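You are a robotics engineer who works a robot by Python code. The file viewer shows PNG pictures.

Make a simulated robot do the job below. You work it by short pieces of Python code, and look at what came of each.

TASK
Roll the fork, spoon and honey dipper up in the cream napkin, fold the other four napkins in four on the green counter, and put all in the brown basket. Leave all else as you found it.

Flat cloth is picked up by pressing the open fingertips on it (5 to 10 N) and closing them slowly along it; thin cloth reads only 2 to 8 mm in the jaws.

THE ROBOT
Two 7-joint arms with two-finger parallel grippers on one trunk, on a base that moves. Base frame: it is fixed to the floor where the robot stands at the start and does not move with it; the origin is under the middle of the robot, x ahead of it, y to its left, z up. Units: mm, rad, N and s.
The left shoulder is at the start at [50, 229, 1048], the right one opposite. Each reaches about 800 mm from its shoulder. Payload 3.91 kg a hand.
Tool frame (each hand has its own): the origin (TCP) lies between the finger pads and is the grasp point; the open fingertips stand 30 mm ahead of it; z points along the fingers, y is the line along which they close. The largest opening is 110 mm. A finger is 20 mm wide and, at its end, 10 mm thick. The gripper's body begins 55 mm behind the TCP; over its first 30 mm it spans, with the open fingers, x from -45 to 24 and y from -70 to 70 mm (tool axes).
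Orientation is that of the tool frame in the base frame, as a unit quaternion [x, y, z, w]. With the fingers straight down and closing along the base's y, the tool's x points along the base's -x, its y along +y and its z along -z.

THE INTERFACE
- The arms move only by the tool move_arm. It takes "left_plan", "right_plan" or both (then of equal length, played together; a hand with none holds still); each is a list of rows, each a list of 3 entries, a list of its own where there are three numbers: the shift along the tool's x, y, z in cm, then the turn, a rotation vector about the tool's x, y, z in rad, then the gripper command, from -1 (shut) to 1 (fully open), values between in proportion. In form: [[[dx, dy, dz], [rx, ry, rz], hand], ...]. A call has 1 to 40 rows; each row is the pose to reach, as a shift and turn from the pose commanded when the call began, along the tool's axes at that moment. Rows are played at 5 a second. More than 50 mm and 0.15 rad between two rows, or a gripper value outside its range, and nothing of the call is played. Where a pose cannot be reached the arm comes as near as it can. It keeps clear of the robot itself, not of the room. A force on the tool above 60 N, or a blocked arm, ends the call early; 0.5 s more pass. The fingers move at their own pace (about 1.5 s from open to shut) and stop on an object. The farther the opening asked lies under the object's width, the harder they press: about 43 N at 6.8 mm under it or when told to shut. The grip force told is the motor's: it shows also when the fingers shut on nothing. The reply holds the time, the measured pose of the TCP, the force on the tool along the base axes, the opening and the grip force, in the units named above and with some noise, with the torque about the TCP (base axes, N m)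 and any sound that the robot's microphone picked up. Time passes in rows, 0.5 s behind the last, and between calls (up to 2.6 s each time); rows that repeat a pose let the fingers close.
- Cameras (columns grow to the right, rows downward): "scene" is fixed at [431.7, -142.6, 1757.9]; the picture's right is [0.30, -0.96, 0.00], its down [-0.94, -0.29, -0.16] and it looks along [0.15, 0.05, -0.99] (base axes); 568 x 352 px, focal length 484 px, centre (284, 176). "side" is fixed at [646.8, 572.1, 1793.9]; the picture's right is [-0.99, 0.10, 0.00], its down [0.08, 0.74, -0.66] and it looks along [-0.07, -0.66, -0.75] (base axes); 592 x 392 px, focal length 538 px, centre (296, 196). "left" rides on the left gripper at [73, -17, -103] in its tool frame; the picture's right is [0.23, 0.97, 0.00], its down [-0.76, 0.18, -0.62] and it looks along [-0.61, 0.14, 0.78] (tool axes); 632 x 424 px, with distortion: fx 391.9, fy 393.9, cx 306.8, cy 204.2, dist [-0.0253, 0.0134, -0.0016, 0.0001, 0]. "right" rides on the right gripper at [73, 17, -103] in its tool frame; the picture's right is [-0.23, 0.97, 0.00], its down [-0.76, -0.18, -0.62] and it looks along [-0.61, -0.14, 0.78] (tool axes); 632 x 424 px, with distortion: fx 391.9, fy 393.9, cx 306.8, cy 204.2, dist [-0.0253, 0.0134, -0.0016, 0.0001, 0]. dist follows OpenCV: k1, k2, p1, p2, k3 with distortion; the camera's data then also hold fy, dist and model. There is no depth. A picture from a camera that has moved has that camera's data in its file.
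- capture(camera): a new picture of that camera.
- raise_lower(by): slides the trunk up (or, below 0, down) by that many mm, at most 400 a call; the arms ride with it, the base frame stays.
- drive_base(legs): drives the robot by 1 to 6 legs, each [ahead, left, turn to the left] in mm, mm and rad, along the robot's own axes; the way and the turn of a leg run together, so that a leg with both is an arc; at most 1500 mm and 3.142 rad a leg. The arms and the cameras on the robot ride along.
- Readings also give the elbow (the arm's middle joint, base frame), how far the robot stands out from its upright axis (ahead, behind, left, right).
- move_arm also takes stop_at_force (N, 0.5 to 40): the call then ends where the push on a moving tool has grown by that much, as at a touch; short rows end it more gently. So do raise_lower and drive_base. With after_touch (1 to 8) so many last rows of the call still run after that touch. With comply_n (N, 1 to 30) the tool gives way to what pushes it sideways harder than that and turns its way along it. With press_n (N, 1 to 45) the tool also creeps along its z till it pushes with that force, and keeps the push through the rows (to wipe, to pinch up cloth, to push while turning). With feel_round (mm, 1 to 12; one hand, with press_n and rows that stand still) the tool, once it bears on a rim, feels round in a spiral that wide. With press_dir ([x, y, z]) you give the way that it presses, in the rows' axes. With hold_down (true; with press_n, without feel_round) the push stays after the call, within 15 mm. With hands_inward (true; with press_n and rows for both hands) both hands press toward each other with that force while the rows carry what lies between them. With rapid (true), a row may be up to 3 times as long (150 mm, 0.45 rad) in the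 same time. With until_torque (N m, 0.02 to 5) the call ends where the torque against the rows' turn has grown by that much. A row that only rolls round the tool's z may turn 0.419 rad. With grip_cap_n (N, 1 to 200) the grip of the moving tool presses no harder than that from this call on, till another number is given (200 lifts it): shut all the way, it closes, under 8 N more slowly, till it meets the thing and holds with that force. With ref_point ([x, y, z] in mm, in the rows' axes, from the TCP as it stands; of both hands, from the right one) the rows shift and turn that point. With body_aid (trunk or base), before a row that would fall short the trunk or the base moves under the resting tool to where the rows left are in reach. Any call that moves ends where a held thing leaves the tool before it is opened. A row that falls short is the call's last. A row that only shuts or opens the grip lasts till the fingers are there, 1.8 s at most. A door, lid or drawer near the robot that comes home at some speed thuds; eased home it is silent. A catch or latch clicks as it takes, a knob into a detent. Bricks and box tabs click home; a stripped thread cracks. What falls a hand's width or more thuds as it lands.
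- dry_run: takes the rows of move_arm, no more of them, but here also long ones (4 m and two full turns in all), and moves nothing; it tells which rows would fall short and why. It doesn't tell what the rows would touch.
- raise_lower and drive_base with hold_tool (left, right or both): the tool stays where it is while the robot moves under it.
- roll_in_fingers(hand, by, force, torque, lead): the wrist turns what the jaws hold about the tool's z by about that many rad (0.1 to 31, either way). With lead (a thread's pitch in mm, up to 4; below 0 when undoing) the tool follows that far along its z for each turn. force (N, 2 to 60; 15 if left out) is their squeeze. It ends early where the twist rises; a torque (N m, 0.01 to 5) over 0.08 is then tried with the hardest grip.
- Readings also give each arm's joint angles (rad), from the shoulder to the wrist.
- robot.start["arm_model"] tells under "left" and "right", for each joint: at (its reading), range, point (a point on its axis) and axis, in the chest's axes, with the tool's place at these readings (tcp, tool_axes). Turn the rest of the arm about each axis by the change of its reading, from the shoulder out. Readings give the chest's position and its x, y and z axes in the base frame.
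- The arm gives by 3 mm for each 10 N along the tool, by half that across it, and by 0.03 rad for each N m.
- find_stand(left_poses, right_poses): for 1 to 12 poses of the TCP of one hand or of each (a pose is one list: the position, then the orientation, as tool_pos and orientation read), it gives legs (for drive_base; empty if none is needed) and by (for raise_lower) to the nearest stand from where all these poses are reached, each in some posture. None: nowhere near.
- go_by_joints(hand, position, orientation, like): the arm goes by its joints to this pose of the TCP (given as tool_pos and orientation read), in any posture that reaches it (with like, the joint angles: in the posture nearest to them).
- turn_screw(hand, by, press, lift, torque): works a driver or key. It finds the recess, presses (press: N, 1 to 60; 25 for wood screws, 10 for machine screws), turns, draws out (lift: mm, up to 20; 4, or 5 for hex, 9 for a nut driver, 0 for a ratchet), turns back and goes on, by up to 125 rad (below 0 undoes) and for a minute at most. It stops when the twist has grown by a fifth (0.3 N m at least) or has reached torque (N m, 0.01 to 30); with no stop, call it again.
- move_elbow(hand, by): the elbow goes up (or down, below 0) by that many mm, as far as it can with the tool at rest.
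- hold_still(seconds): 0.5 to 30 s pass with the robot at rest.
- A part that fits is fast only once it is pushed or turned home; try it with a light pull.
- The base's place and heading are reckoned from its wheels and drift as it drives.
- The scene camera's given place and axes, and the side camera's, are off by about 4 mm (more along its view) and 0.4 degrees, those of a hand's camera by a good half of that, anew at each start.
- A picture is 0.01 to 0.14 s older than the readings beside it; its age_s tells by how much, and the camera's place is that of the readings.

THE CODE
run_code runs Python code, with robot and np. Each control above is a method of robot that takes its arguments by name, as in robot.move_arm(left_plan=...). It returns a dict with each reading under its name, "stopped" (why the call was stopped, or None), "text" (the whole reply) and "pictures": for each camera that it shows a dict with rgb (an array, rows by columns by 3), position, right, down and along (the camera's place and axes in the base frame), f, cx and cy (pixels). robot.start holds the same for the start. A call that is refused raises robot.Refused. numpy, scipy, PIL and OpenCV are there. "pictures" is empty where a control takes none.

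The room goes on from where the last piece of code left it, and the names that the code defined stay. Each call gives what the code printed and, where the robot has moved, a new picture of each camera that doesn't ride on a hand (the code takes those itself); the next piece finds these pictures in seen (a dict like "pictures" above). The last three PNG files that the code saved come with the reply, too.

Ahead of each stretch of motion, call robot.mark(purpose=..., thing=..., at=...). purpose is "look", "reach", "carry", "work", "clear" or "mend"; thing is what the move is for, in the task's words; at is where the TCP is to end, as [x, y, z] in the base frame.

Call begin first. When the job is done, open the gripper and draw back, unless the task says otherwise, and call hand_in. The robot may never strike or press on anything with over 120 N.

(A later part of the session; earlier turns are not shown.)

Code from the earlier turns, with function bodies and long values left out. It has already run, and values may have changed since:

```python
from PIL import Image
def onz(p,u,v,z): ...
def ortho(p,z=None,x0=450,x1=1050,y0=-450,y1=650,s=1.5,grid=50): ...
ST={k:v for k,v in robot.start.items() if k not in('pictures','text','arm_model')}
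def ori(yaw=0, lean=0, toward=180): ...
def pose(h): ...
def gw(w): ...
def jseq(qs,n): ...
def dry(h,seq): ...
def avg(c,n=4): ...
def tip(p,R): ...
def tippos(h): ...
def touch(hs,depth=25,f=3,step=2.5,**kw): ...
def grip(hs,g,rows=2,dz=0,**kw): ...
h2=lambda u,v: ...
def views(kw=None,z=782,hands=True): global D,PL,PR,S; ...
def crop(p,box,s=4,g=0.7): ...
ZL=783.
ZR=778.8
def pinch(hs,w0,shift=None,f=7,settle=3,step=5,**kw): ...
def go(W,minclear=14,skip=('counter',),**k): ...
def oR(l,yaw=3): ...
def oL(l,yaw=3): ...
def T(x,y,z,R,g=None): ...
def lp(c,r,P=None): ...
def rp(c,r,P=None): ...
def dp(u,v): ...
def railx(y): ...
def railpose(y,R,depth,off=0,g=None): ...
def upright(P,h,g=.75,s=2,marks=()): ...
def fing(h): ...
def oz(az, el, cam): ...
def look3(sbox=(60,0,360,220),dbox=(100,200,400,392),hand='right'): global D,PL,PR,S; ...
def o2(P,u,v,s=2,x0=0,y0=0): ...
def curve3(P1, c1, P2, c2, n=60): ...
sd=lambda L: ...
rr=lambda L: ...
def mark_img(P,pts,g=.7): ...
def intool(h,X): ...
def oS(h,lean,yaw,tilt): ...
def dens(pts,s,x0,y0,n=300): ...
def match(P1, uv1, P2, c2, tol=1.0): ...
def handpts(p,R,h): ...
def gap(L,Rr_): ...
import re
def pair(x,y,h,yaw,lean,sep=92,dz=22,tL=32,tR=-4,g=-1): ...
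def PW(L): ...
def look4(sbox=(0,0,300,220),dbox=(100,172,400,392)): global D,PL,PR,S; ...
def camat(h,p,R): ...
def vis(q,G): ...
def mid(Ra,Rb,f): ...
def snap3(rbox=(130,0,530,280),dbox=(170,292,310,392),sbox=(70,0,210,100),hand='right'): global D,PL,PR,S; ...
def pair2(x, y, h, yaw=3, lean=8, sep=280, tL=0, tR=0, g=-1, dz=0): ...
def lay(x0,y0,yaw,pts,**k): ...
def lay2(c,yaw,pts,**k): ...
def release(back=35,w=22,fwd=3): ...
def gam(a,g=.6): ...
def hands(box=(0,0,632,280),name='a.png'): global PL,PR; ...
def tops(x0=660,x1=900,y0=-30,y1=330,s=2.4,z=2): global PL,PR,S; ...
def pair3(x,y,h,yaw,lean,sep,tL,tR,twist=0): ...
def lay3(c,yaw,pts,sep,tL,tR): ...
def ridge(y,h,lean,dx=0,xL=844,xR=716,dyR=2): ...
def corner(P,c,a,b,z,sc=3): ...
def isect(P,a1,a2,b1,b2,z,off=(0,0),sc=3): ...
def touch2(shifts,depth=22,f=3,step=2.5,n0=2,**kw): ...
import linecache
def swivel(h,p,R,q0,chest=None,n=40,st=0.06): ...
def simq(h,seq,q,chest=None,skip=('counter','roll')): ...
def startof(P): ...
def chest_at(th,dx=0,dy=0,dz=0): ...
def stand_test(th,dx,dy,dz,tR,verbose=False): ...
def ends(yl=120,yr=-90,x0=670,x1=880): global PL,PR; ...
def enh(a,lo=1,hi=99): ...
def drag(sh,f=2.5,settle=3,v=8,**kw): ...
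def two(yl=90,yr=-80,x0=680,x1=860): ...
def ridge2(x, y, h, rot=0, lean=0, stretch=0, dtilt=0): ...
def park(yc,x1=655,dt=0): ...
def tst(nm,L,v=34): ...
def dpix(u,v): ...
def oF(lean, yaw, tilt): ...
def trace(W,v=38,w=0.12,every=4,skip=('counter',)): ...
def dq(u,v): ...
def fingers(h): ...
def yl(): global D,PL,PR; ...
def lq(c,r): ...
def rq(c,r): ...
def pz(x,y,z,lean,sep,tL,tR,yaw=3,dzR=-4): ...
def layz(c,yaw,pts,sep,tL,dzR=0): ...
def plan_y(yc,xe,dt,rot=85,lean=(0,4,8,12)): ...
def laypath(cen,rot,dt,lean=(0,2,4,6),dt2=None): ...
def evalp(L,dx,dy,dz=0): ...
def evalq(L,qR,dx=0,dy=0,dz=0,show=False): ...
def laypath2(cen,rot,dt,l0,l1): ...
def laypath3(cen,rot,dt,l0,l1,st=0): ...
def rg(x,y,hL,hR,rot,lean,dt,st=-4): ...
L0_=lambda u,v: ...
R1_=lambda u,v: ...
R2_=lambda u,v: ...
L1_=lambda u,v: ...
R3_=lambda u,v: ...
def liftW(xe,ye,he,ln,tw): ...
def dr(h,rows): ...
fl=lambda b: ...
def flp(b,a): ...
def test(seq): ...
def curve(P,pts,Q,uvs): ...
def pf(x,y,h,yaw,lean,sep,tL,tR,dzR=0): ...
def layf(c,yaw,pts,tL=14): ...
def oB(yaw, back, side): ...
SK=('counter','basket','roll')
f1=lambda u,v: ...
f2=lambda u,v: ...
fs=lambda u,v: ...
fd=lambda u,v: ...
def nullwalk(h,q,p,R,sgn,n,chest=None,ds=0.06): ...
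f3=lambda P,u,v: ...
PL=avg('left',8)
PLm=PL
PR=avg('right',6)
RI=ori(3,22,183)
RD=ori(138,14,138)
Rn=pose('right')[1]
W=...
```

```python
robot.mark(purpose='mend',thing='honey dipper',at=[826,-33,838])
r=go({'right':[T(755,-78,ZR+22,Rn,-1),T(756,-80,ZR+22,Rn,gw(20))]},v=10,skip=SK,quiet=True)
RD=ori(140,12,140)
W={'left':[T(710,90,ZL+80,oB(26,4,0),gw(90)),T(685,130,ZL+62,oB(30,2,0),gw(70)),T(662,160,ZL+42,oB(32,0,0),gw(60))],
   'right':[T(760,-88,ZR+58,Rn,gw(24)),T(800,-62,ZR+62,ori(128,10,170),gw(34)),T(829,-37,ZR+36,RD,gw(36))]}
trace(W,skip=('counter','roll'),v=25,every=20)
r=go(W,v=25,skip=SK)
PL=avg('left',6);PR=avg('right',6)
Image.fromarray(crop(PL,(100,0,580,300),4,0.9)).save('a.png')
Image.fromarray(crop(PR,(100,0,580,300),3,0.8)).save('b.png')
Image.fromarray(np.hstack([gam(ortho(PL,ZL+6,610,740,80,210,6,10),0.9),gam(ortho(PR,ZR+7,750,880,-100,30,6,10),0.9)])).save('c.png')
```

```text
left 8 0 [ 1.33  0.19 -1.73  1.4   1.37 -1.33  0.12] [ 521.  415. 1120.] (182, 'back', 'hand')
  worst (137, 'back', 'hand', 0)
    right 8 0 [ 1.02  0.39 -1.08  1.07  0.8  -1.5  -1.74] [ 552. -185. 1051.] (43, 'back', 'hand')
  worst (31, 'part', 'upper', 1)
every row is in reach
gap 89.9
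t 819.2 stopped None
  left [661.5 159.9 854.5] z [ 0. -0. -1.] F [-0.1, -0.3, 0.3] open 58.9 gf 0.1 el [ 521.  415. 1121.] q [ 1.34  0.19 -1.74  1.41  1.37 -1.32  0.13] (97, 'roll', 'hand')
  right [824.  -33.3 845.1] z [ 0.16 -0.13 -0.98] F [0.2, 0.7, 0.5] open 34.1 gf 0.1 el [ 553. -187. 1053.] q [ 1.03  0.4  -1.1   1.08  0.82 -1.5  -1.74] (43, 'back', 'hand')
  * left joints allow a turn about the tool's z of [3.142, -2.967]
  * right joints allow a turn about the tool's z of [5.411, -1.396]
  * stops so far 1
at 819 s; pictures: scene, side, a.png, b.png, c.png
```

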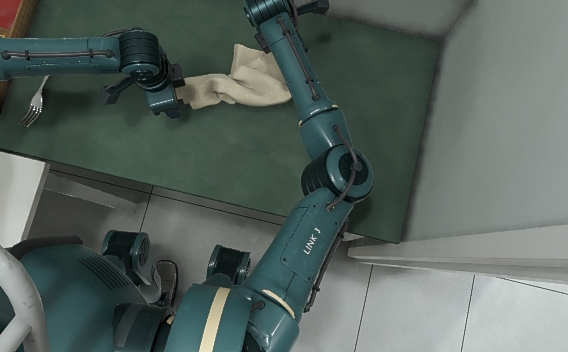

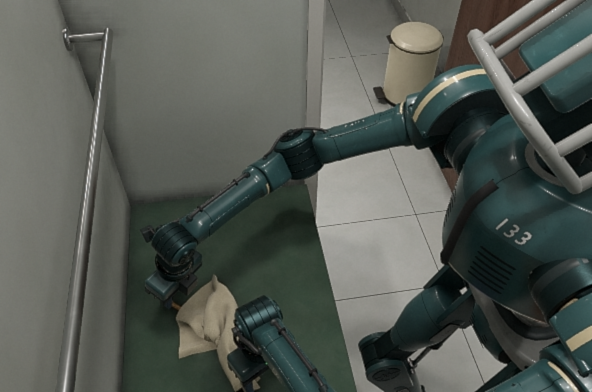

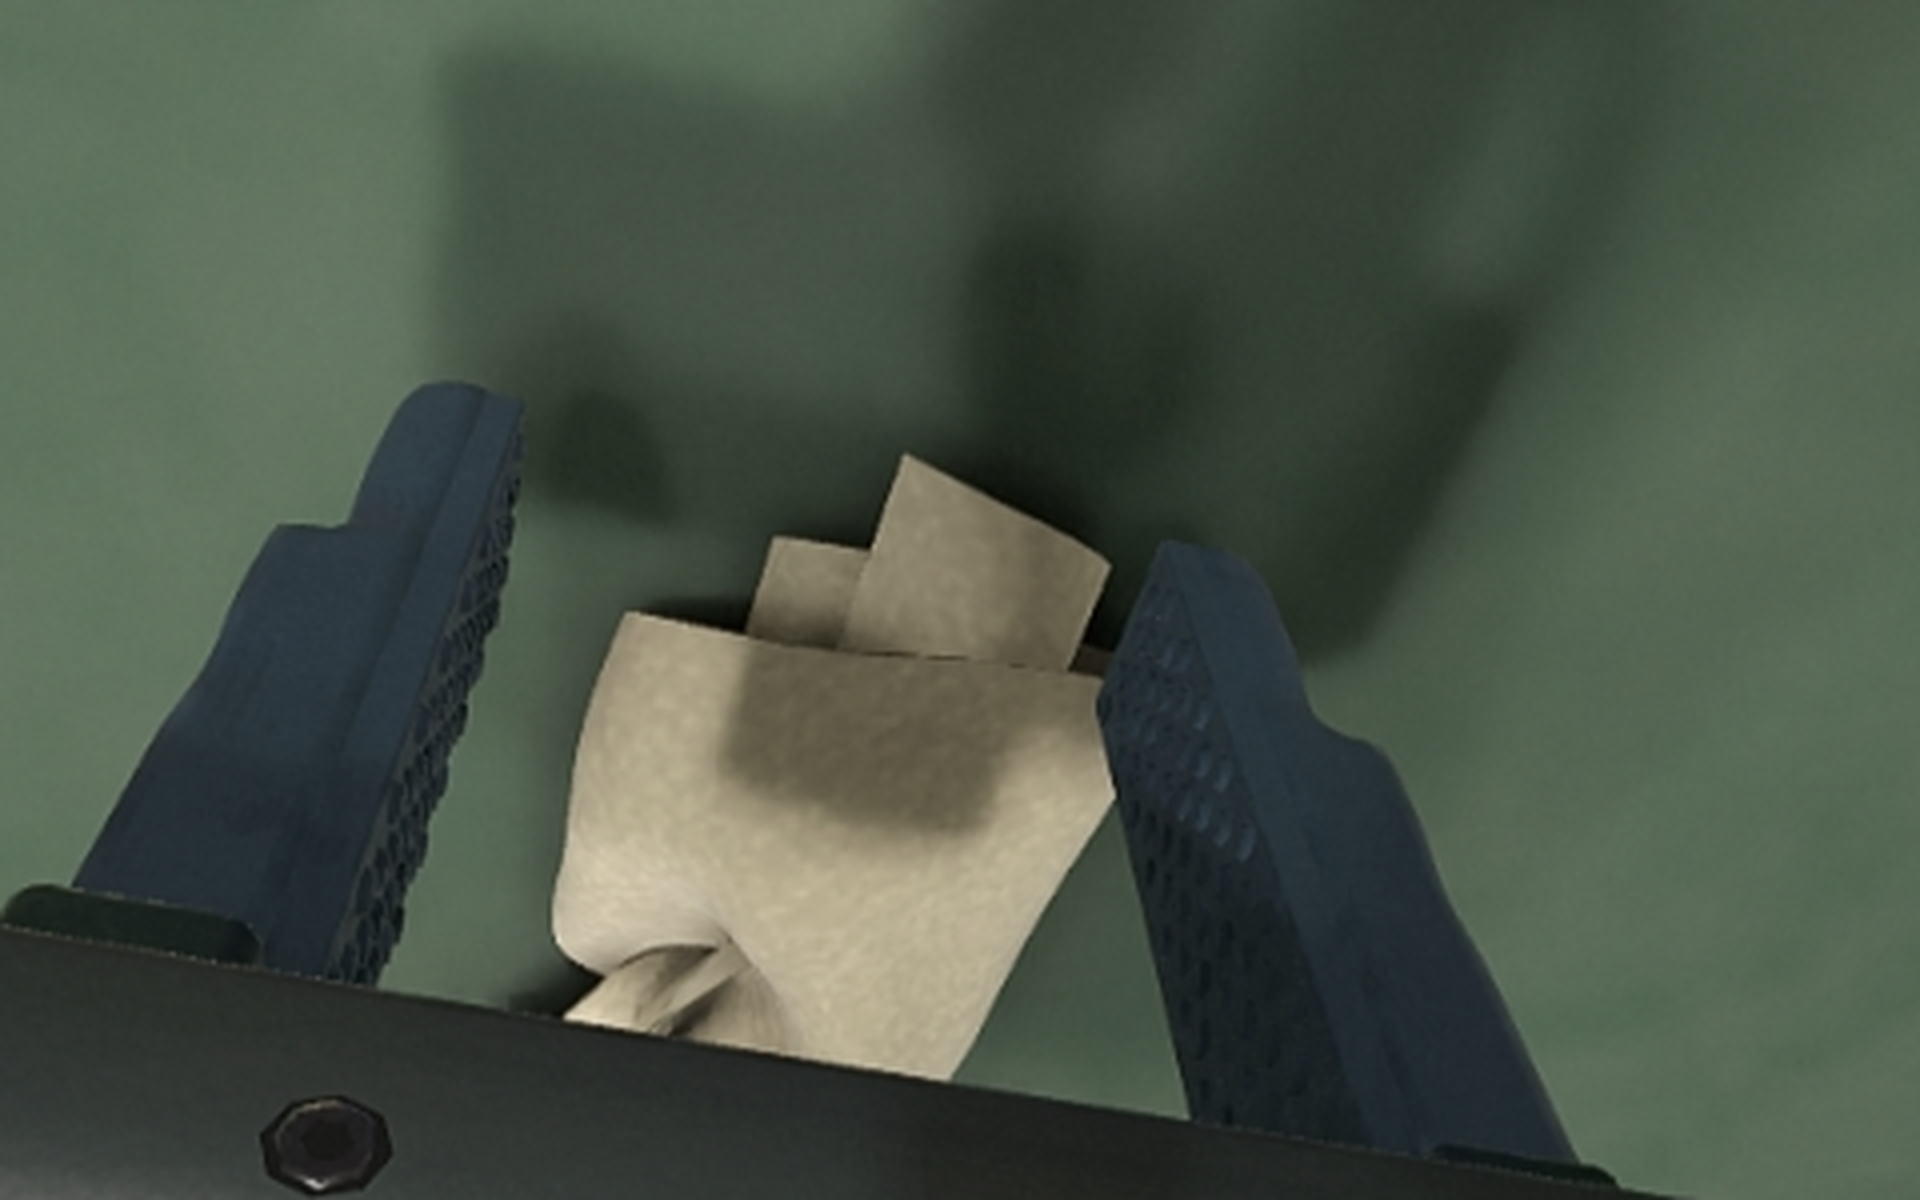

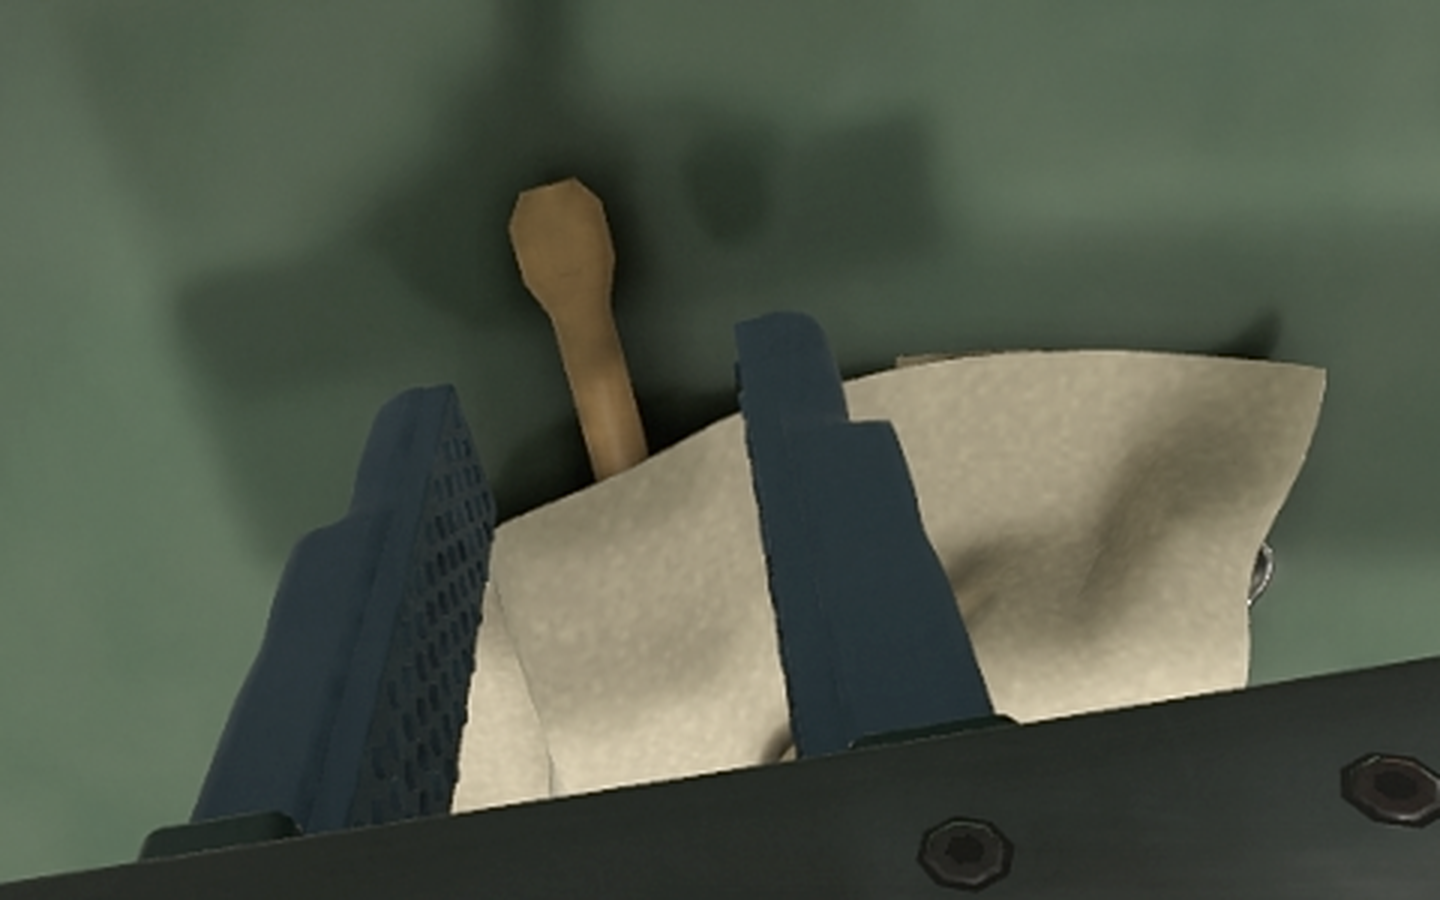

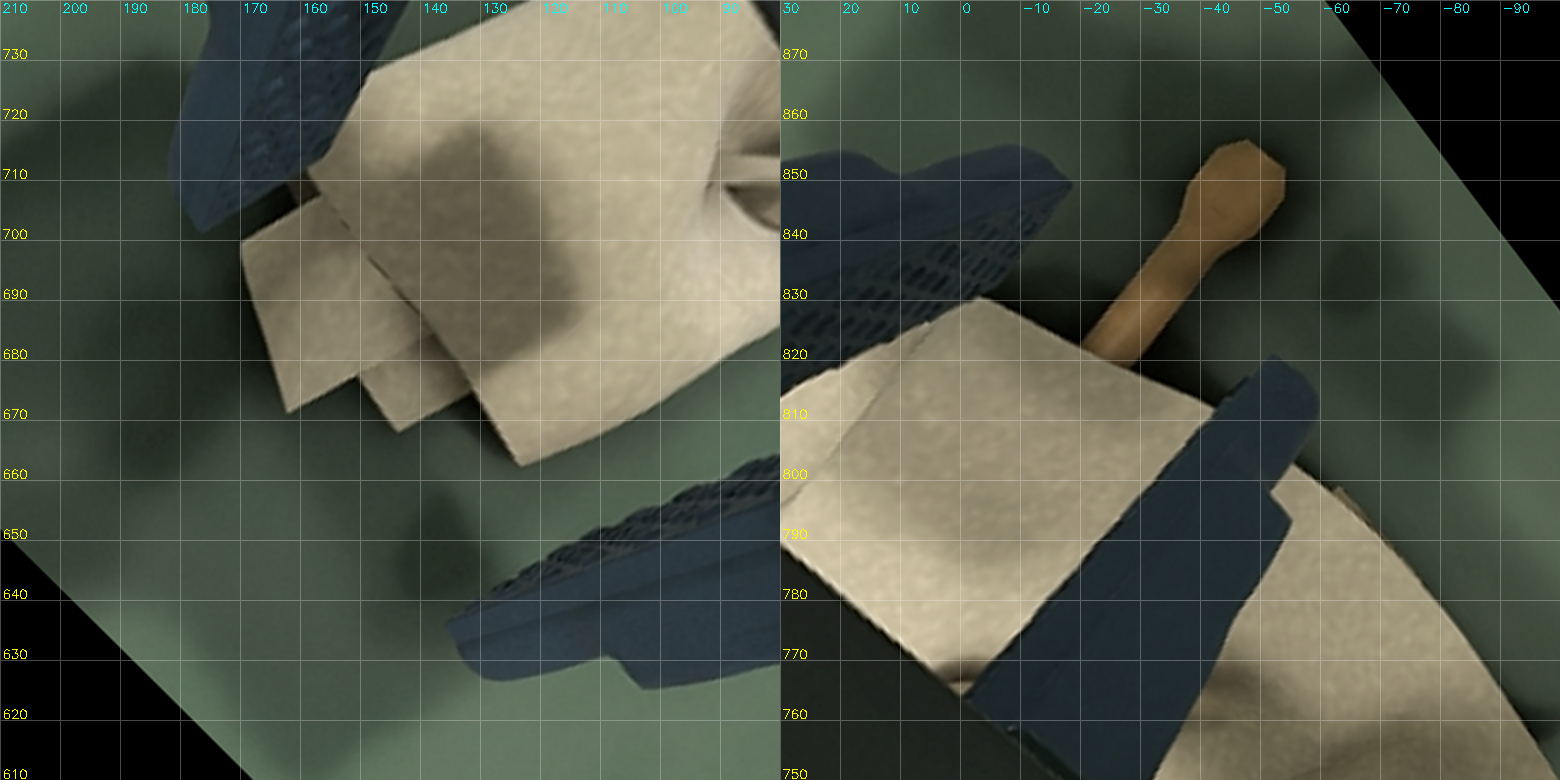

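```python
RD=ori(142,10,142);RI=oB(20,0,0)
W={'left':[T(683,166,ZL+20,RI,gw(46)),T(684,165,ZL+6,RI,gw(44))],'right':[T(837,-37,ZR+18,RD,gw(30)),T(838,-37,ZR+3.5,RD,gw(28))]}
r=go(W,v=[18,7],skip=SK)
r=grip(['right'],-1,rows=3,grip_cap_n=20)
r=touch2({'left':[0,0]},depth=10,step=2.5)
r=pinch(['left'],44,f=4,settle=1,step=6,grip_cap_n=200)
PL=avg('left',3);PR=avg('right',3)
Image.fromarray(np.hstack([crop(PL,(0,0,632,424),1,0.9),crop(PR,(0,0,632,424),1,0.9)])).save('a.png')
print(ST['right_opening'],ST['right_grip_force'])
```

```text
t 821.0 stopped None
  left [683.7 164.4 819. ] z [-0. -0. -1.] F [0.0, -0.2, 0.4] open 45.3 gf 0.1 el [ 520.  399. 1103.] q [ 1.28  0.13 -1.76  1.23  1.36 -1.26 -0.19] (62, 'roll', 'hand')
  right [834.  -33.6 810.7] z [ 0.14 -0.1  -0.98] F [0.3, 0.5, 0.6] open 29.4 gf 0.1 el [ 554. -168. 1046.] q [ 1.02  0.34 -1.1   0.9   0.83 -1.39 -1.85] (29, 'back', 'hand')
  * left joints allow a turn about the tool's z of [2.793, -3.84]
  * right joints allow a turn about the tool's z of [5.411, -1.222]
  * stops so far 1
t 822.8 stopped None
  right [834.1 -33.6 810.8] z [ 0.14 -0.1  -0.98] F [0.3, 0.6, 0.5] open 13.0 gf 18.6 el [ 554. -168. 1046.] q [ 1.02  0.34 -1.1   0.9   0.83 -1.39 -1.85] (29, 'back', 'hand')
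  * left_mean force [-0.07, -0.15, 0.38]
  * right_mean force [0.32, 0.51, 0.58]
  * right joints allow a turn about the tool's z of [5.411, -1.222]
  * stops so far 1
t 824.2 stopped stopped in row 4 (left hand): the force on the tool changed by as much as was asked; the commanded pose now lies on the row's line, as far along as the tool got
  left [684.6 164.8 813.2] z [ 0. -0. -1.] F [-0.1, -0.2, 0.7] open 45.3 gf 0.0 el [ 519.  397. 1099.] q [ 1.27  0.13 -1.76  1.21  1.36 -1.26 -0.2 ] (56, 'roll', 'hand')
  * left joints allow a turn about the tool's z of [2.793, -3.316]
  * stops so far 1
  * stopped in row 4 (left hand) the force on the tool changed by as much as was asked; the commanded pose now lies on the row's line, as far along as the tool got
  tips [array([684.6, 164.7, 783.2])]
t 827.8 stopped None
  left [683.6 164.1 813. ] z [ 0. -0. -1.] F [0.0, 0.4, 3.2] open 1.6 gf 43.3 el [ 519.  397. 1099.] q [ 1.26  0.13 -1.76  1.22  1.35 -1.26 -0.2 ] (56, 'roll', 'hand')
  * left_mean force [0.04, 0.54, 3.79]
  * right_mean force [0.21, 0.56, 0.51]
  * left joints allow a turn about the tool's z of [2.793, -3.316]
  * stops so far 1
  tips [array([683.6, 164.1, 783. ])]
13.0 18.9
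at 828 s; pictures: scene, side, a.png
```

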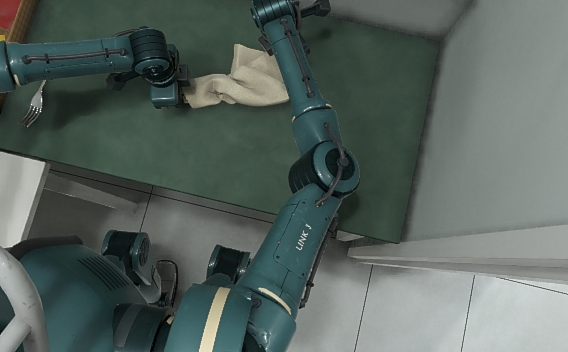

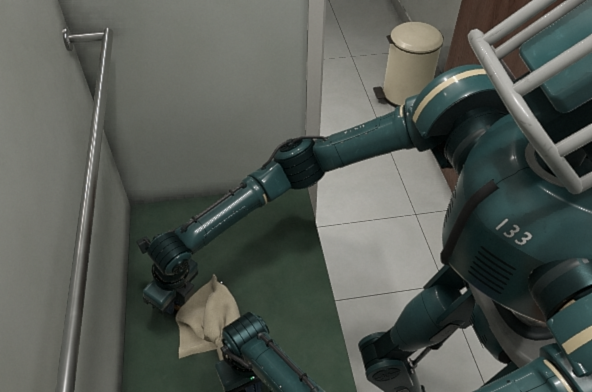

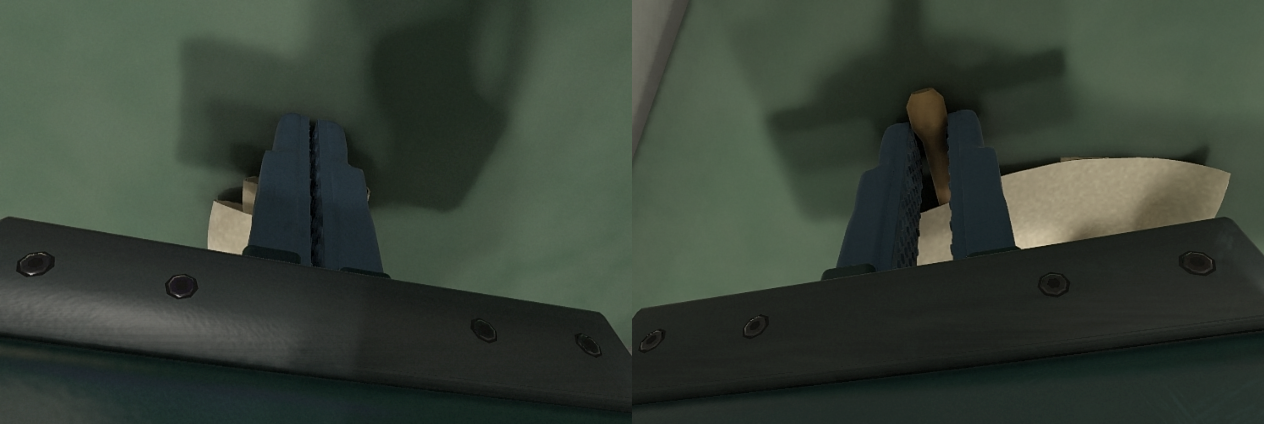

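```python
W={'left':[T(678,171,ZL+14,oB(24,0,0),-1),T(640,212,ZL+22,oB(34,0,0),-1),T(612,240,ZL+24,oB(38,0,0),-1)]}
robot.mark(purpose='mend',thing='cream napkin',at=[612,240,837])
r=go(W,v=12,skip=SK,stop_at_force=7)
print(ST['right_force'],ST['right_opening'])
PS=avg('scene',4);PD=avg('side',4);PL=avg('left',3);PR=avg('right',3)
Image.fromarray(np.hstack([crop(PL,(0,0,632,424),1,0.9),crop(PR,(0,0,632,424),1,0.9)])).save('a.png')
Image.fromarray(crop(PS,(100,0,330,170),6,0.9)).save('b.png')
Image.fromarray(crop(PD,(130,242,350,392),6,0.8)).save('c.png')
```

```text
t 832.8 stopped None
  left [612.2 240.2 835.5] z [-0.  0. -1.] F [0.4, -0.6, 0.0] open 1.6 gf 42.7 el [ 484.  497. 1114.] q [ 1.29  0.47 -1.77  1.71  1.27 -1.29  0.27] (79, 'roll', 'hand')
  * left joints allow a turn about the tool's z of [3.316, -2.793]
  * stops so far 1
[0.1, 0.7, 0.8] 13.0
at 833 s; pictures: scene, side, a.png, b.png, c.png
```

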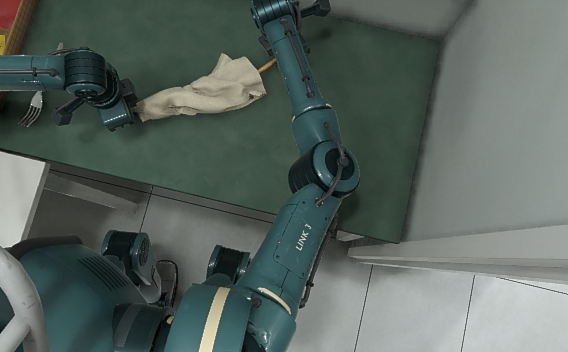

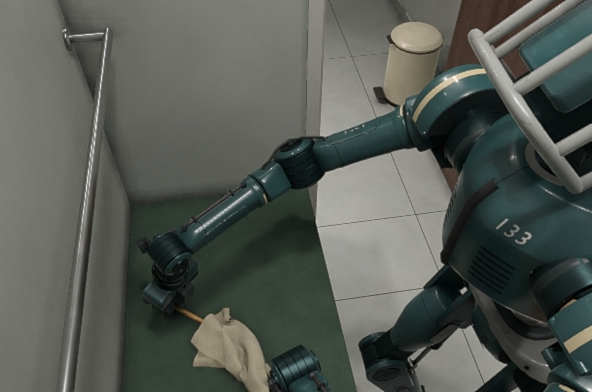

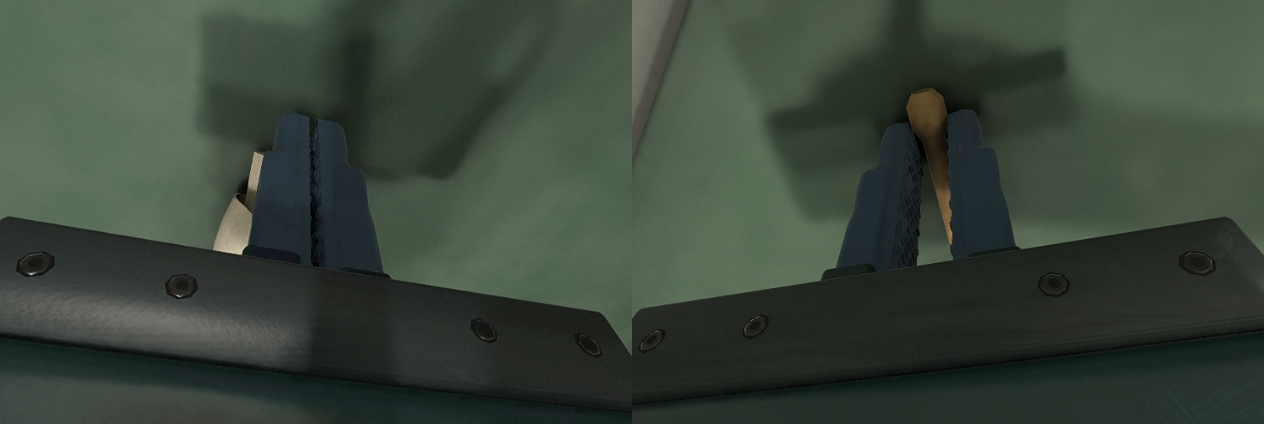

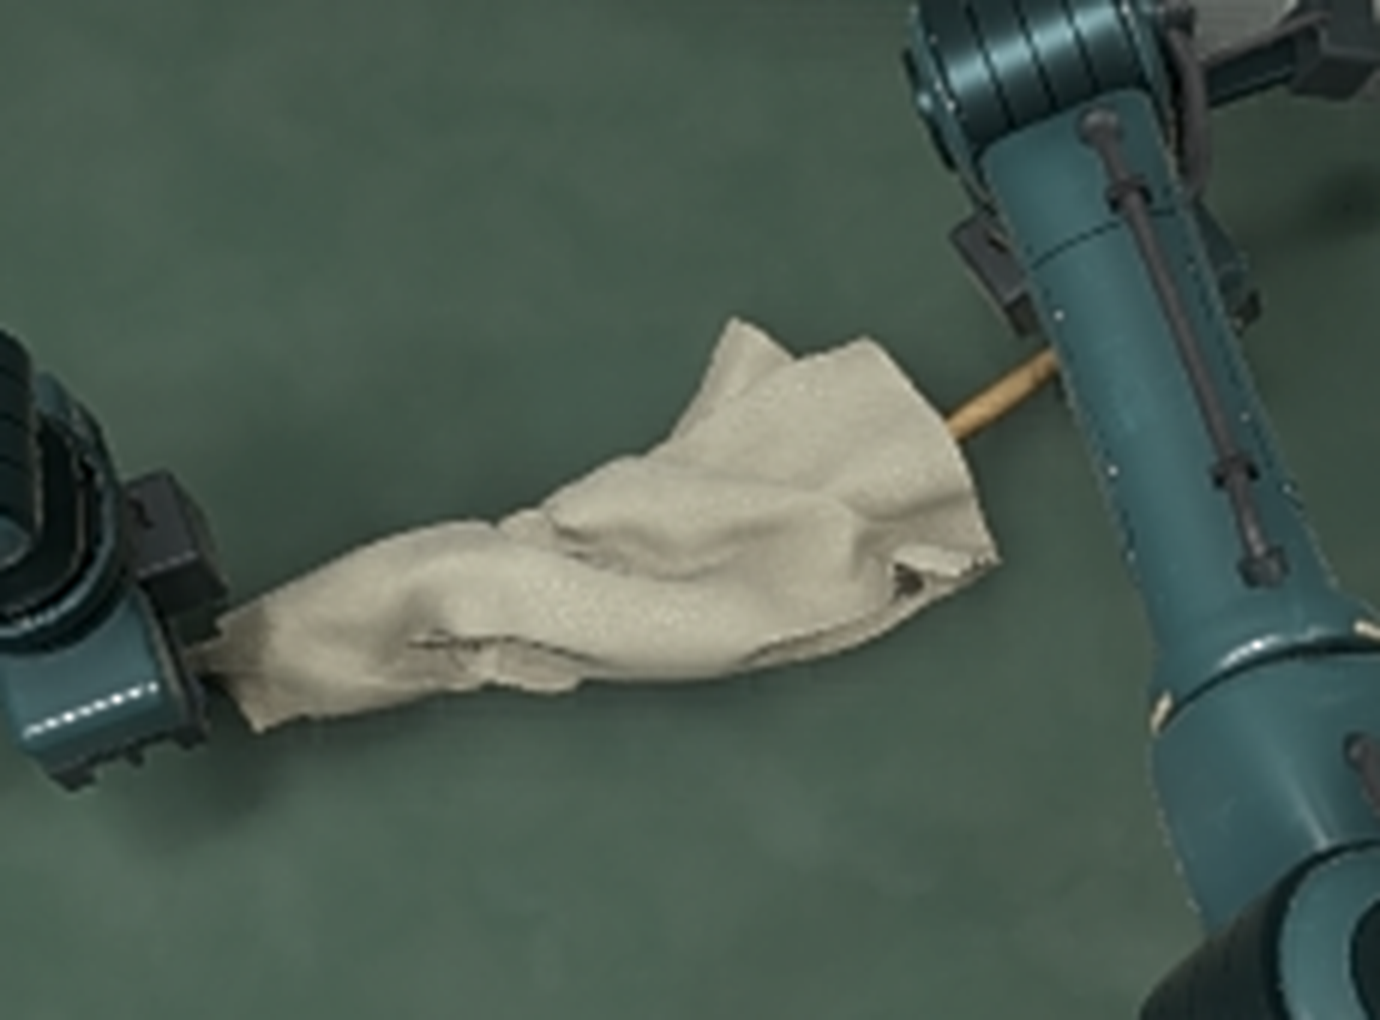

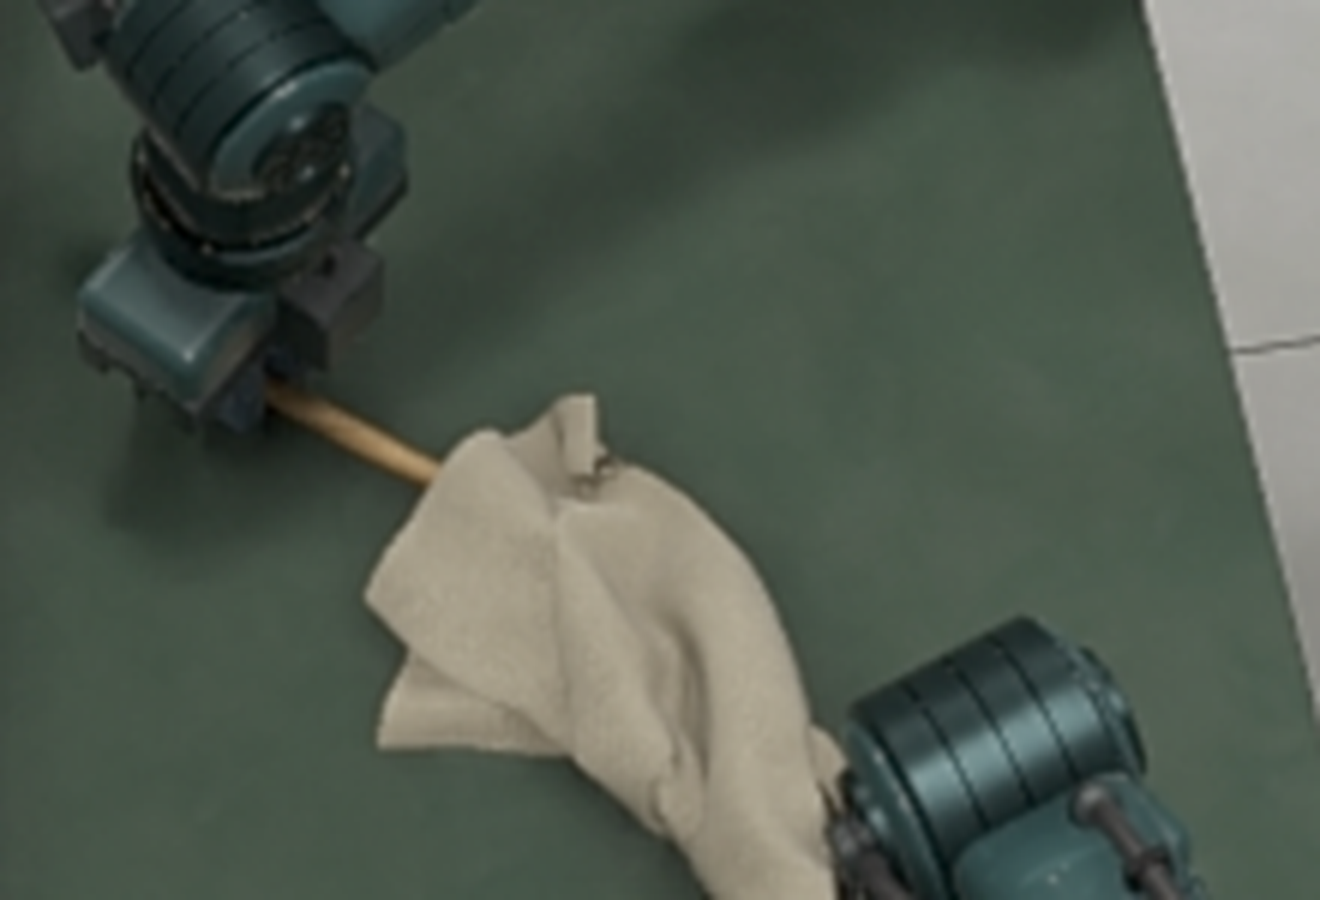

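```python
W={'left':[T(590,275,ZL+24,oB(36,0,0),-1),T(582,310,ZL+24,oB(32,0,0),-1),T(582,312,ZL+24,oB(32,0,0),-1),T(582,313,ZL+24,oB(32,0,0),-1)],
   'right':[T(840,-48,ZR+6,ori(140,10,142),-1),T(838,-75,ZR+9,ori(140,10,142),-1),T(812,-130,ZR+9,ori(155,10,155),-1),T(808,-135,ZR+4,ori(156,10,156),-1)]}
trace(W,skip=('counter','roll'),v=18,every=20)
robot.mark(purpose='mend',thing='honey dipper',at=[804,-133,812])
r=go(W,v=[14,16,22,6],skip=SK)
PS=avg('scene',4);PD=avg('side',4)
Image.fromarray(crop(PS,(70,0,360,170),5,0.9)).save('b.png')
Image.fromarray(crop(PD,(130,222,350,392),6,0.8)).save('c.png')
```

```text
left 9 0 [ 1.31  0.72 -1.81  1.88  1.24 -1.25  0.1 ] [ 440.  558. 1129.] (120, 'basket', 'hand')
  worst (120, 'basket', 'hand', 9)
    right 9 0 [ 0.91  0.66 -1.07  1.21  0.93 -1.35 -2.12] [ 514. -265. 1048.] (35, 'frame', 'upper')
  worst (29, 'back', 'hand', 0)
every row is in reach
gap 212.0
t 835.5 stopped None
  left [582.1 312.5 837.6] z [-0. -0. -1.] F [0.0, -0.4, 0.2] open 1.6 gf 43.4 el [ 439.  558. 1126.] q [ 1.3   0.72 -1.8   1.88  1.24 -1.26  0.1 ] (99, 'roll', 'hand')
  right [ 802.7 -133.1  812.5] z [ 0.16 -0.07 -0.98] F [0.3, 0.9, 0.6] open 13.0 gf 18.8 el [ 514. -265. 1047.] q [ 0.91  0.67 -1.06  1.22  0.92 -1.35 -2.12] (34, 'part', 'upper')
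  * left joints allow a turn about the tool's z of [3.142, -2.967]
  * right joints allow a turn about the tool's z of [6.109, -0.873]
  * stops so far 1
at 836 s; pictures: scene, side, b.png, c.png
```

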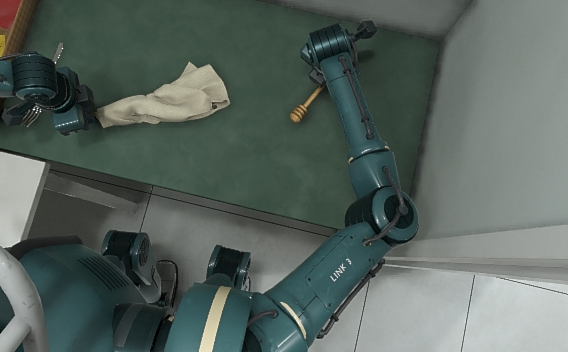

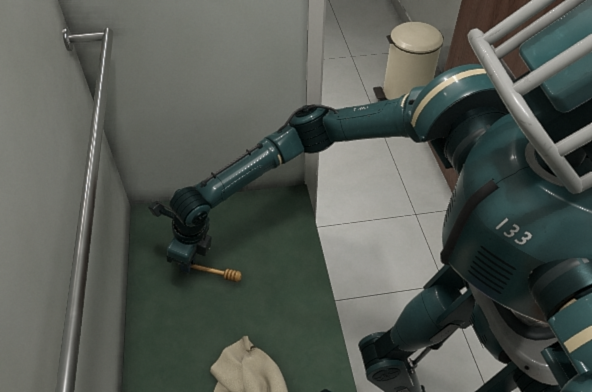

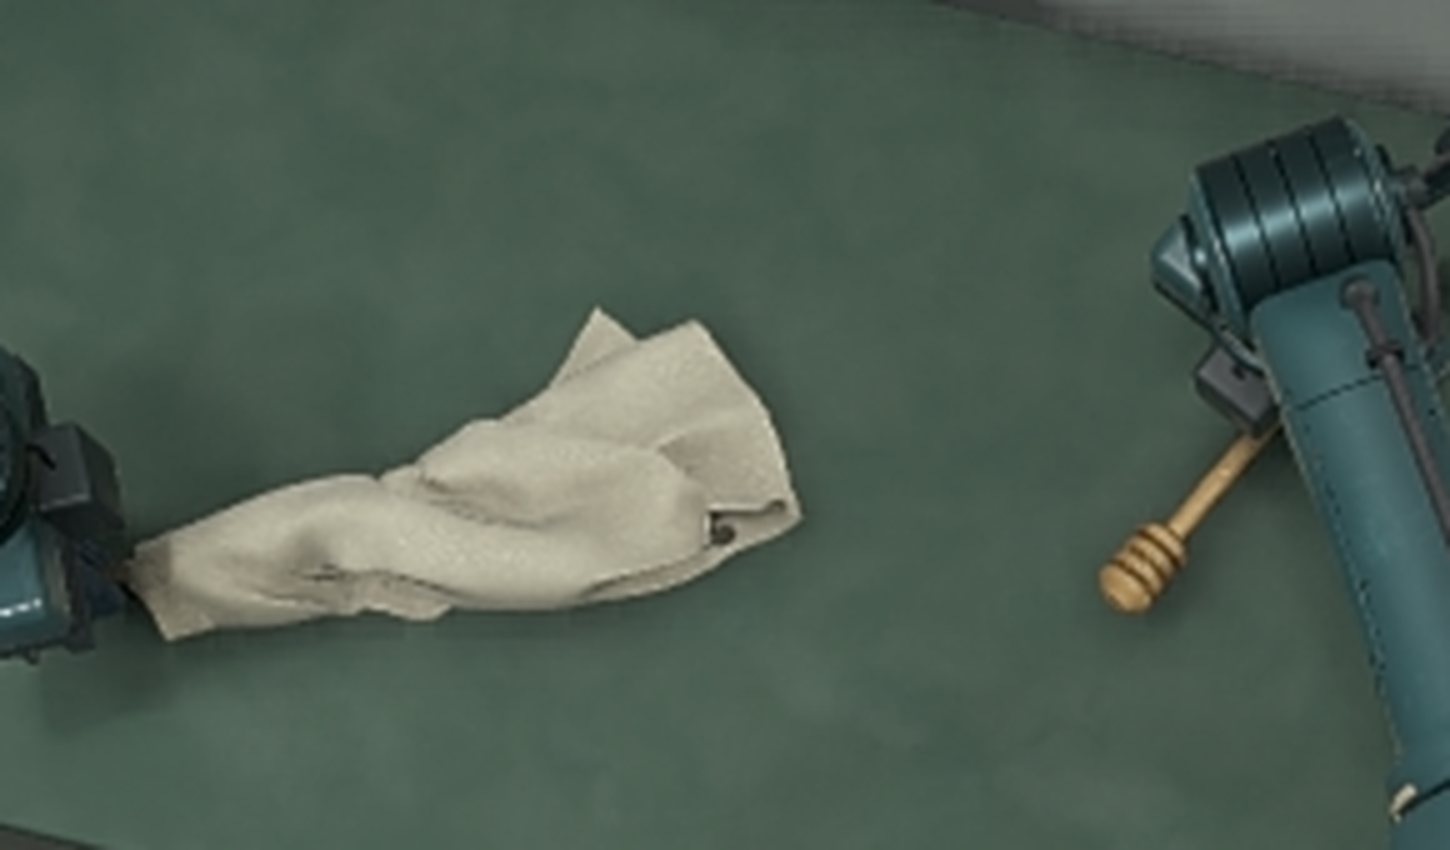

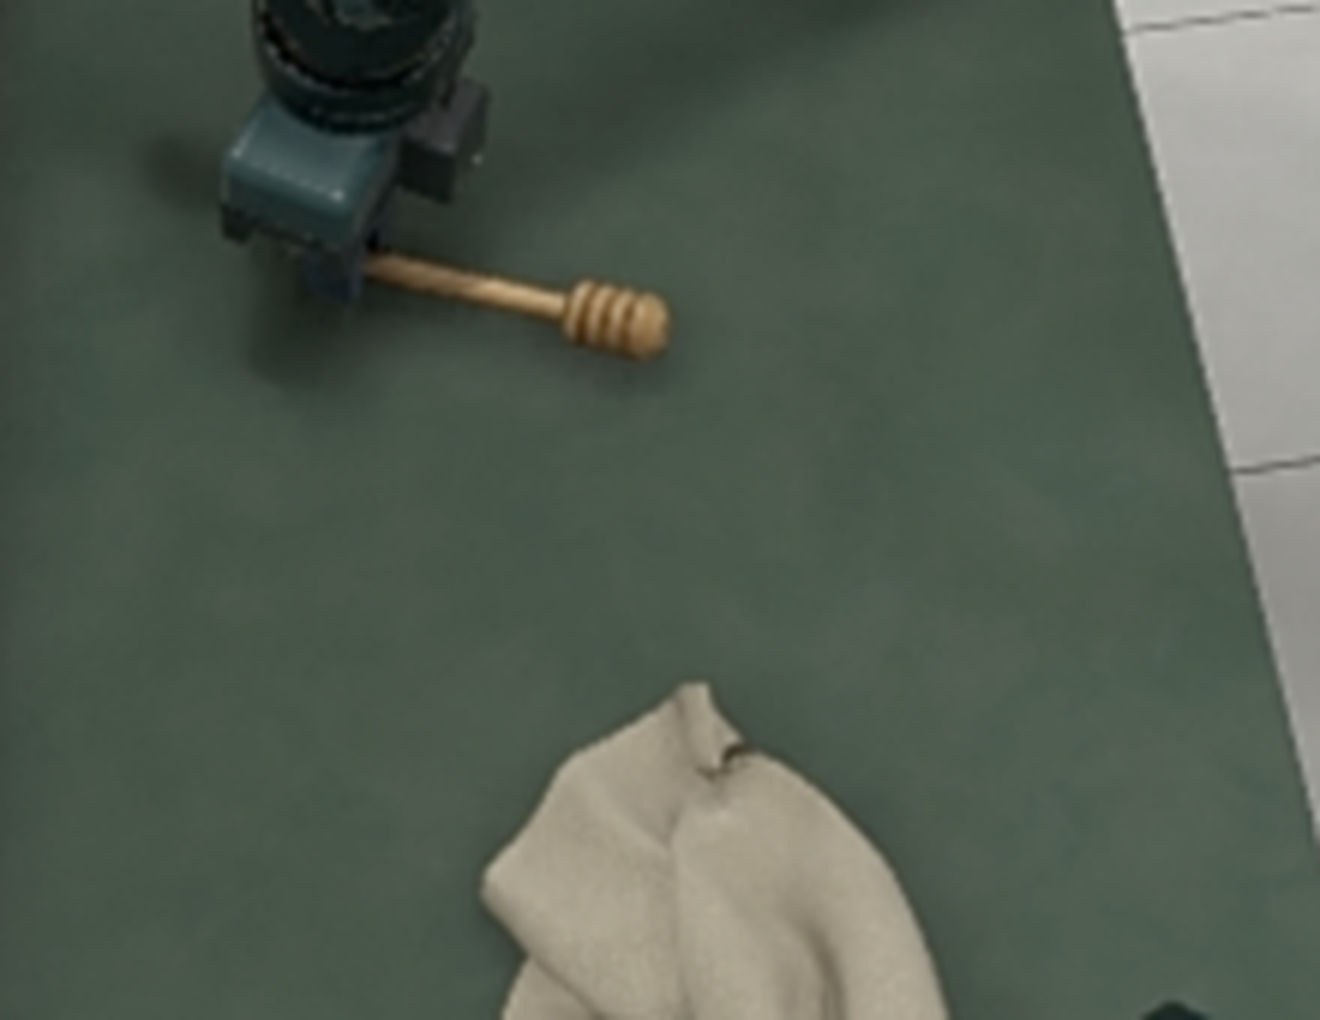

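```python
r=go({'right':[T(808,-135,ZR+4,ori(156,14,156),-1),T(808,-135,ZR+4,ori(156,14,156),gw(26))]},v=8,skip=SK,quiet=True,grip_cap_n=200)
W={'right':[T(803,-130,ZR+45,ori(152,12,160),gw(30)),T(745,-20,ZR+72,ori(128,8,250),gw(60)),T(705,70,ZR+60,ori(112,8,290),gw(80))]}
robot.mark(purpose='mend',thing='cream napkin',at=[706,66,868])
r=go(W,v=[20,32,28],skip=SK)
PR=avg('right',6);PRf=PR;PS=avg('scene',3)
Image.fromarray(crop(PR,(100,0,580,300),4,0.9)).save('a.png')
```

```text
t 839.8 stopped None
  right [707.2  66.7 867.8] z [-0.05  0.13 -0.99] F [0.1, 0.6, 1.2] open 80.9 gf 0.1 el [ 527. -187. 1013.] q [ 0.86  0.39 -0.94  1.48  1.   -1.68 -1.  ] (107, 'roll', 'hand')
  * right joints allow a turn about the tool's z of [4.363, -2.094]
  * stops so far 1
at 840 s; pictures: scene, side, a.png
```

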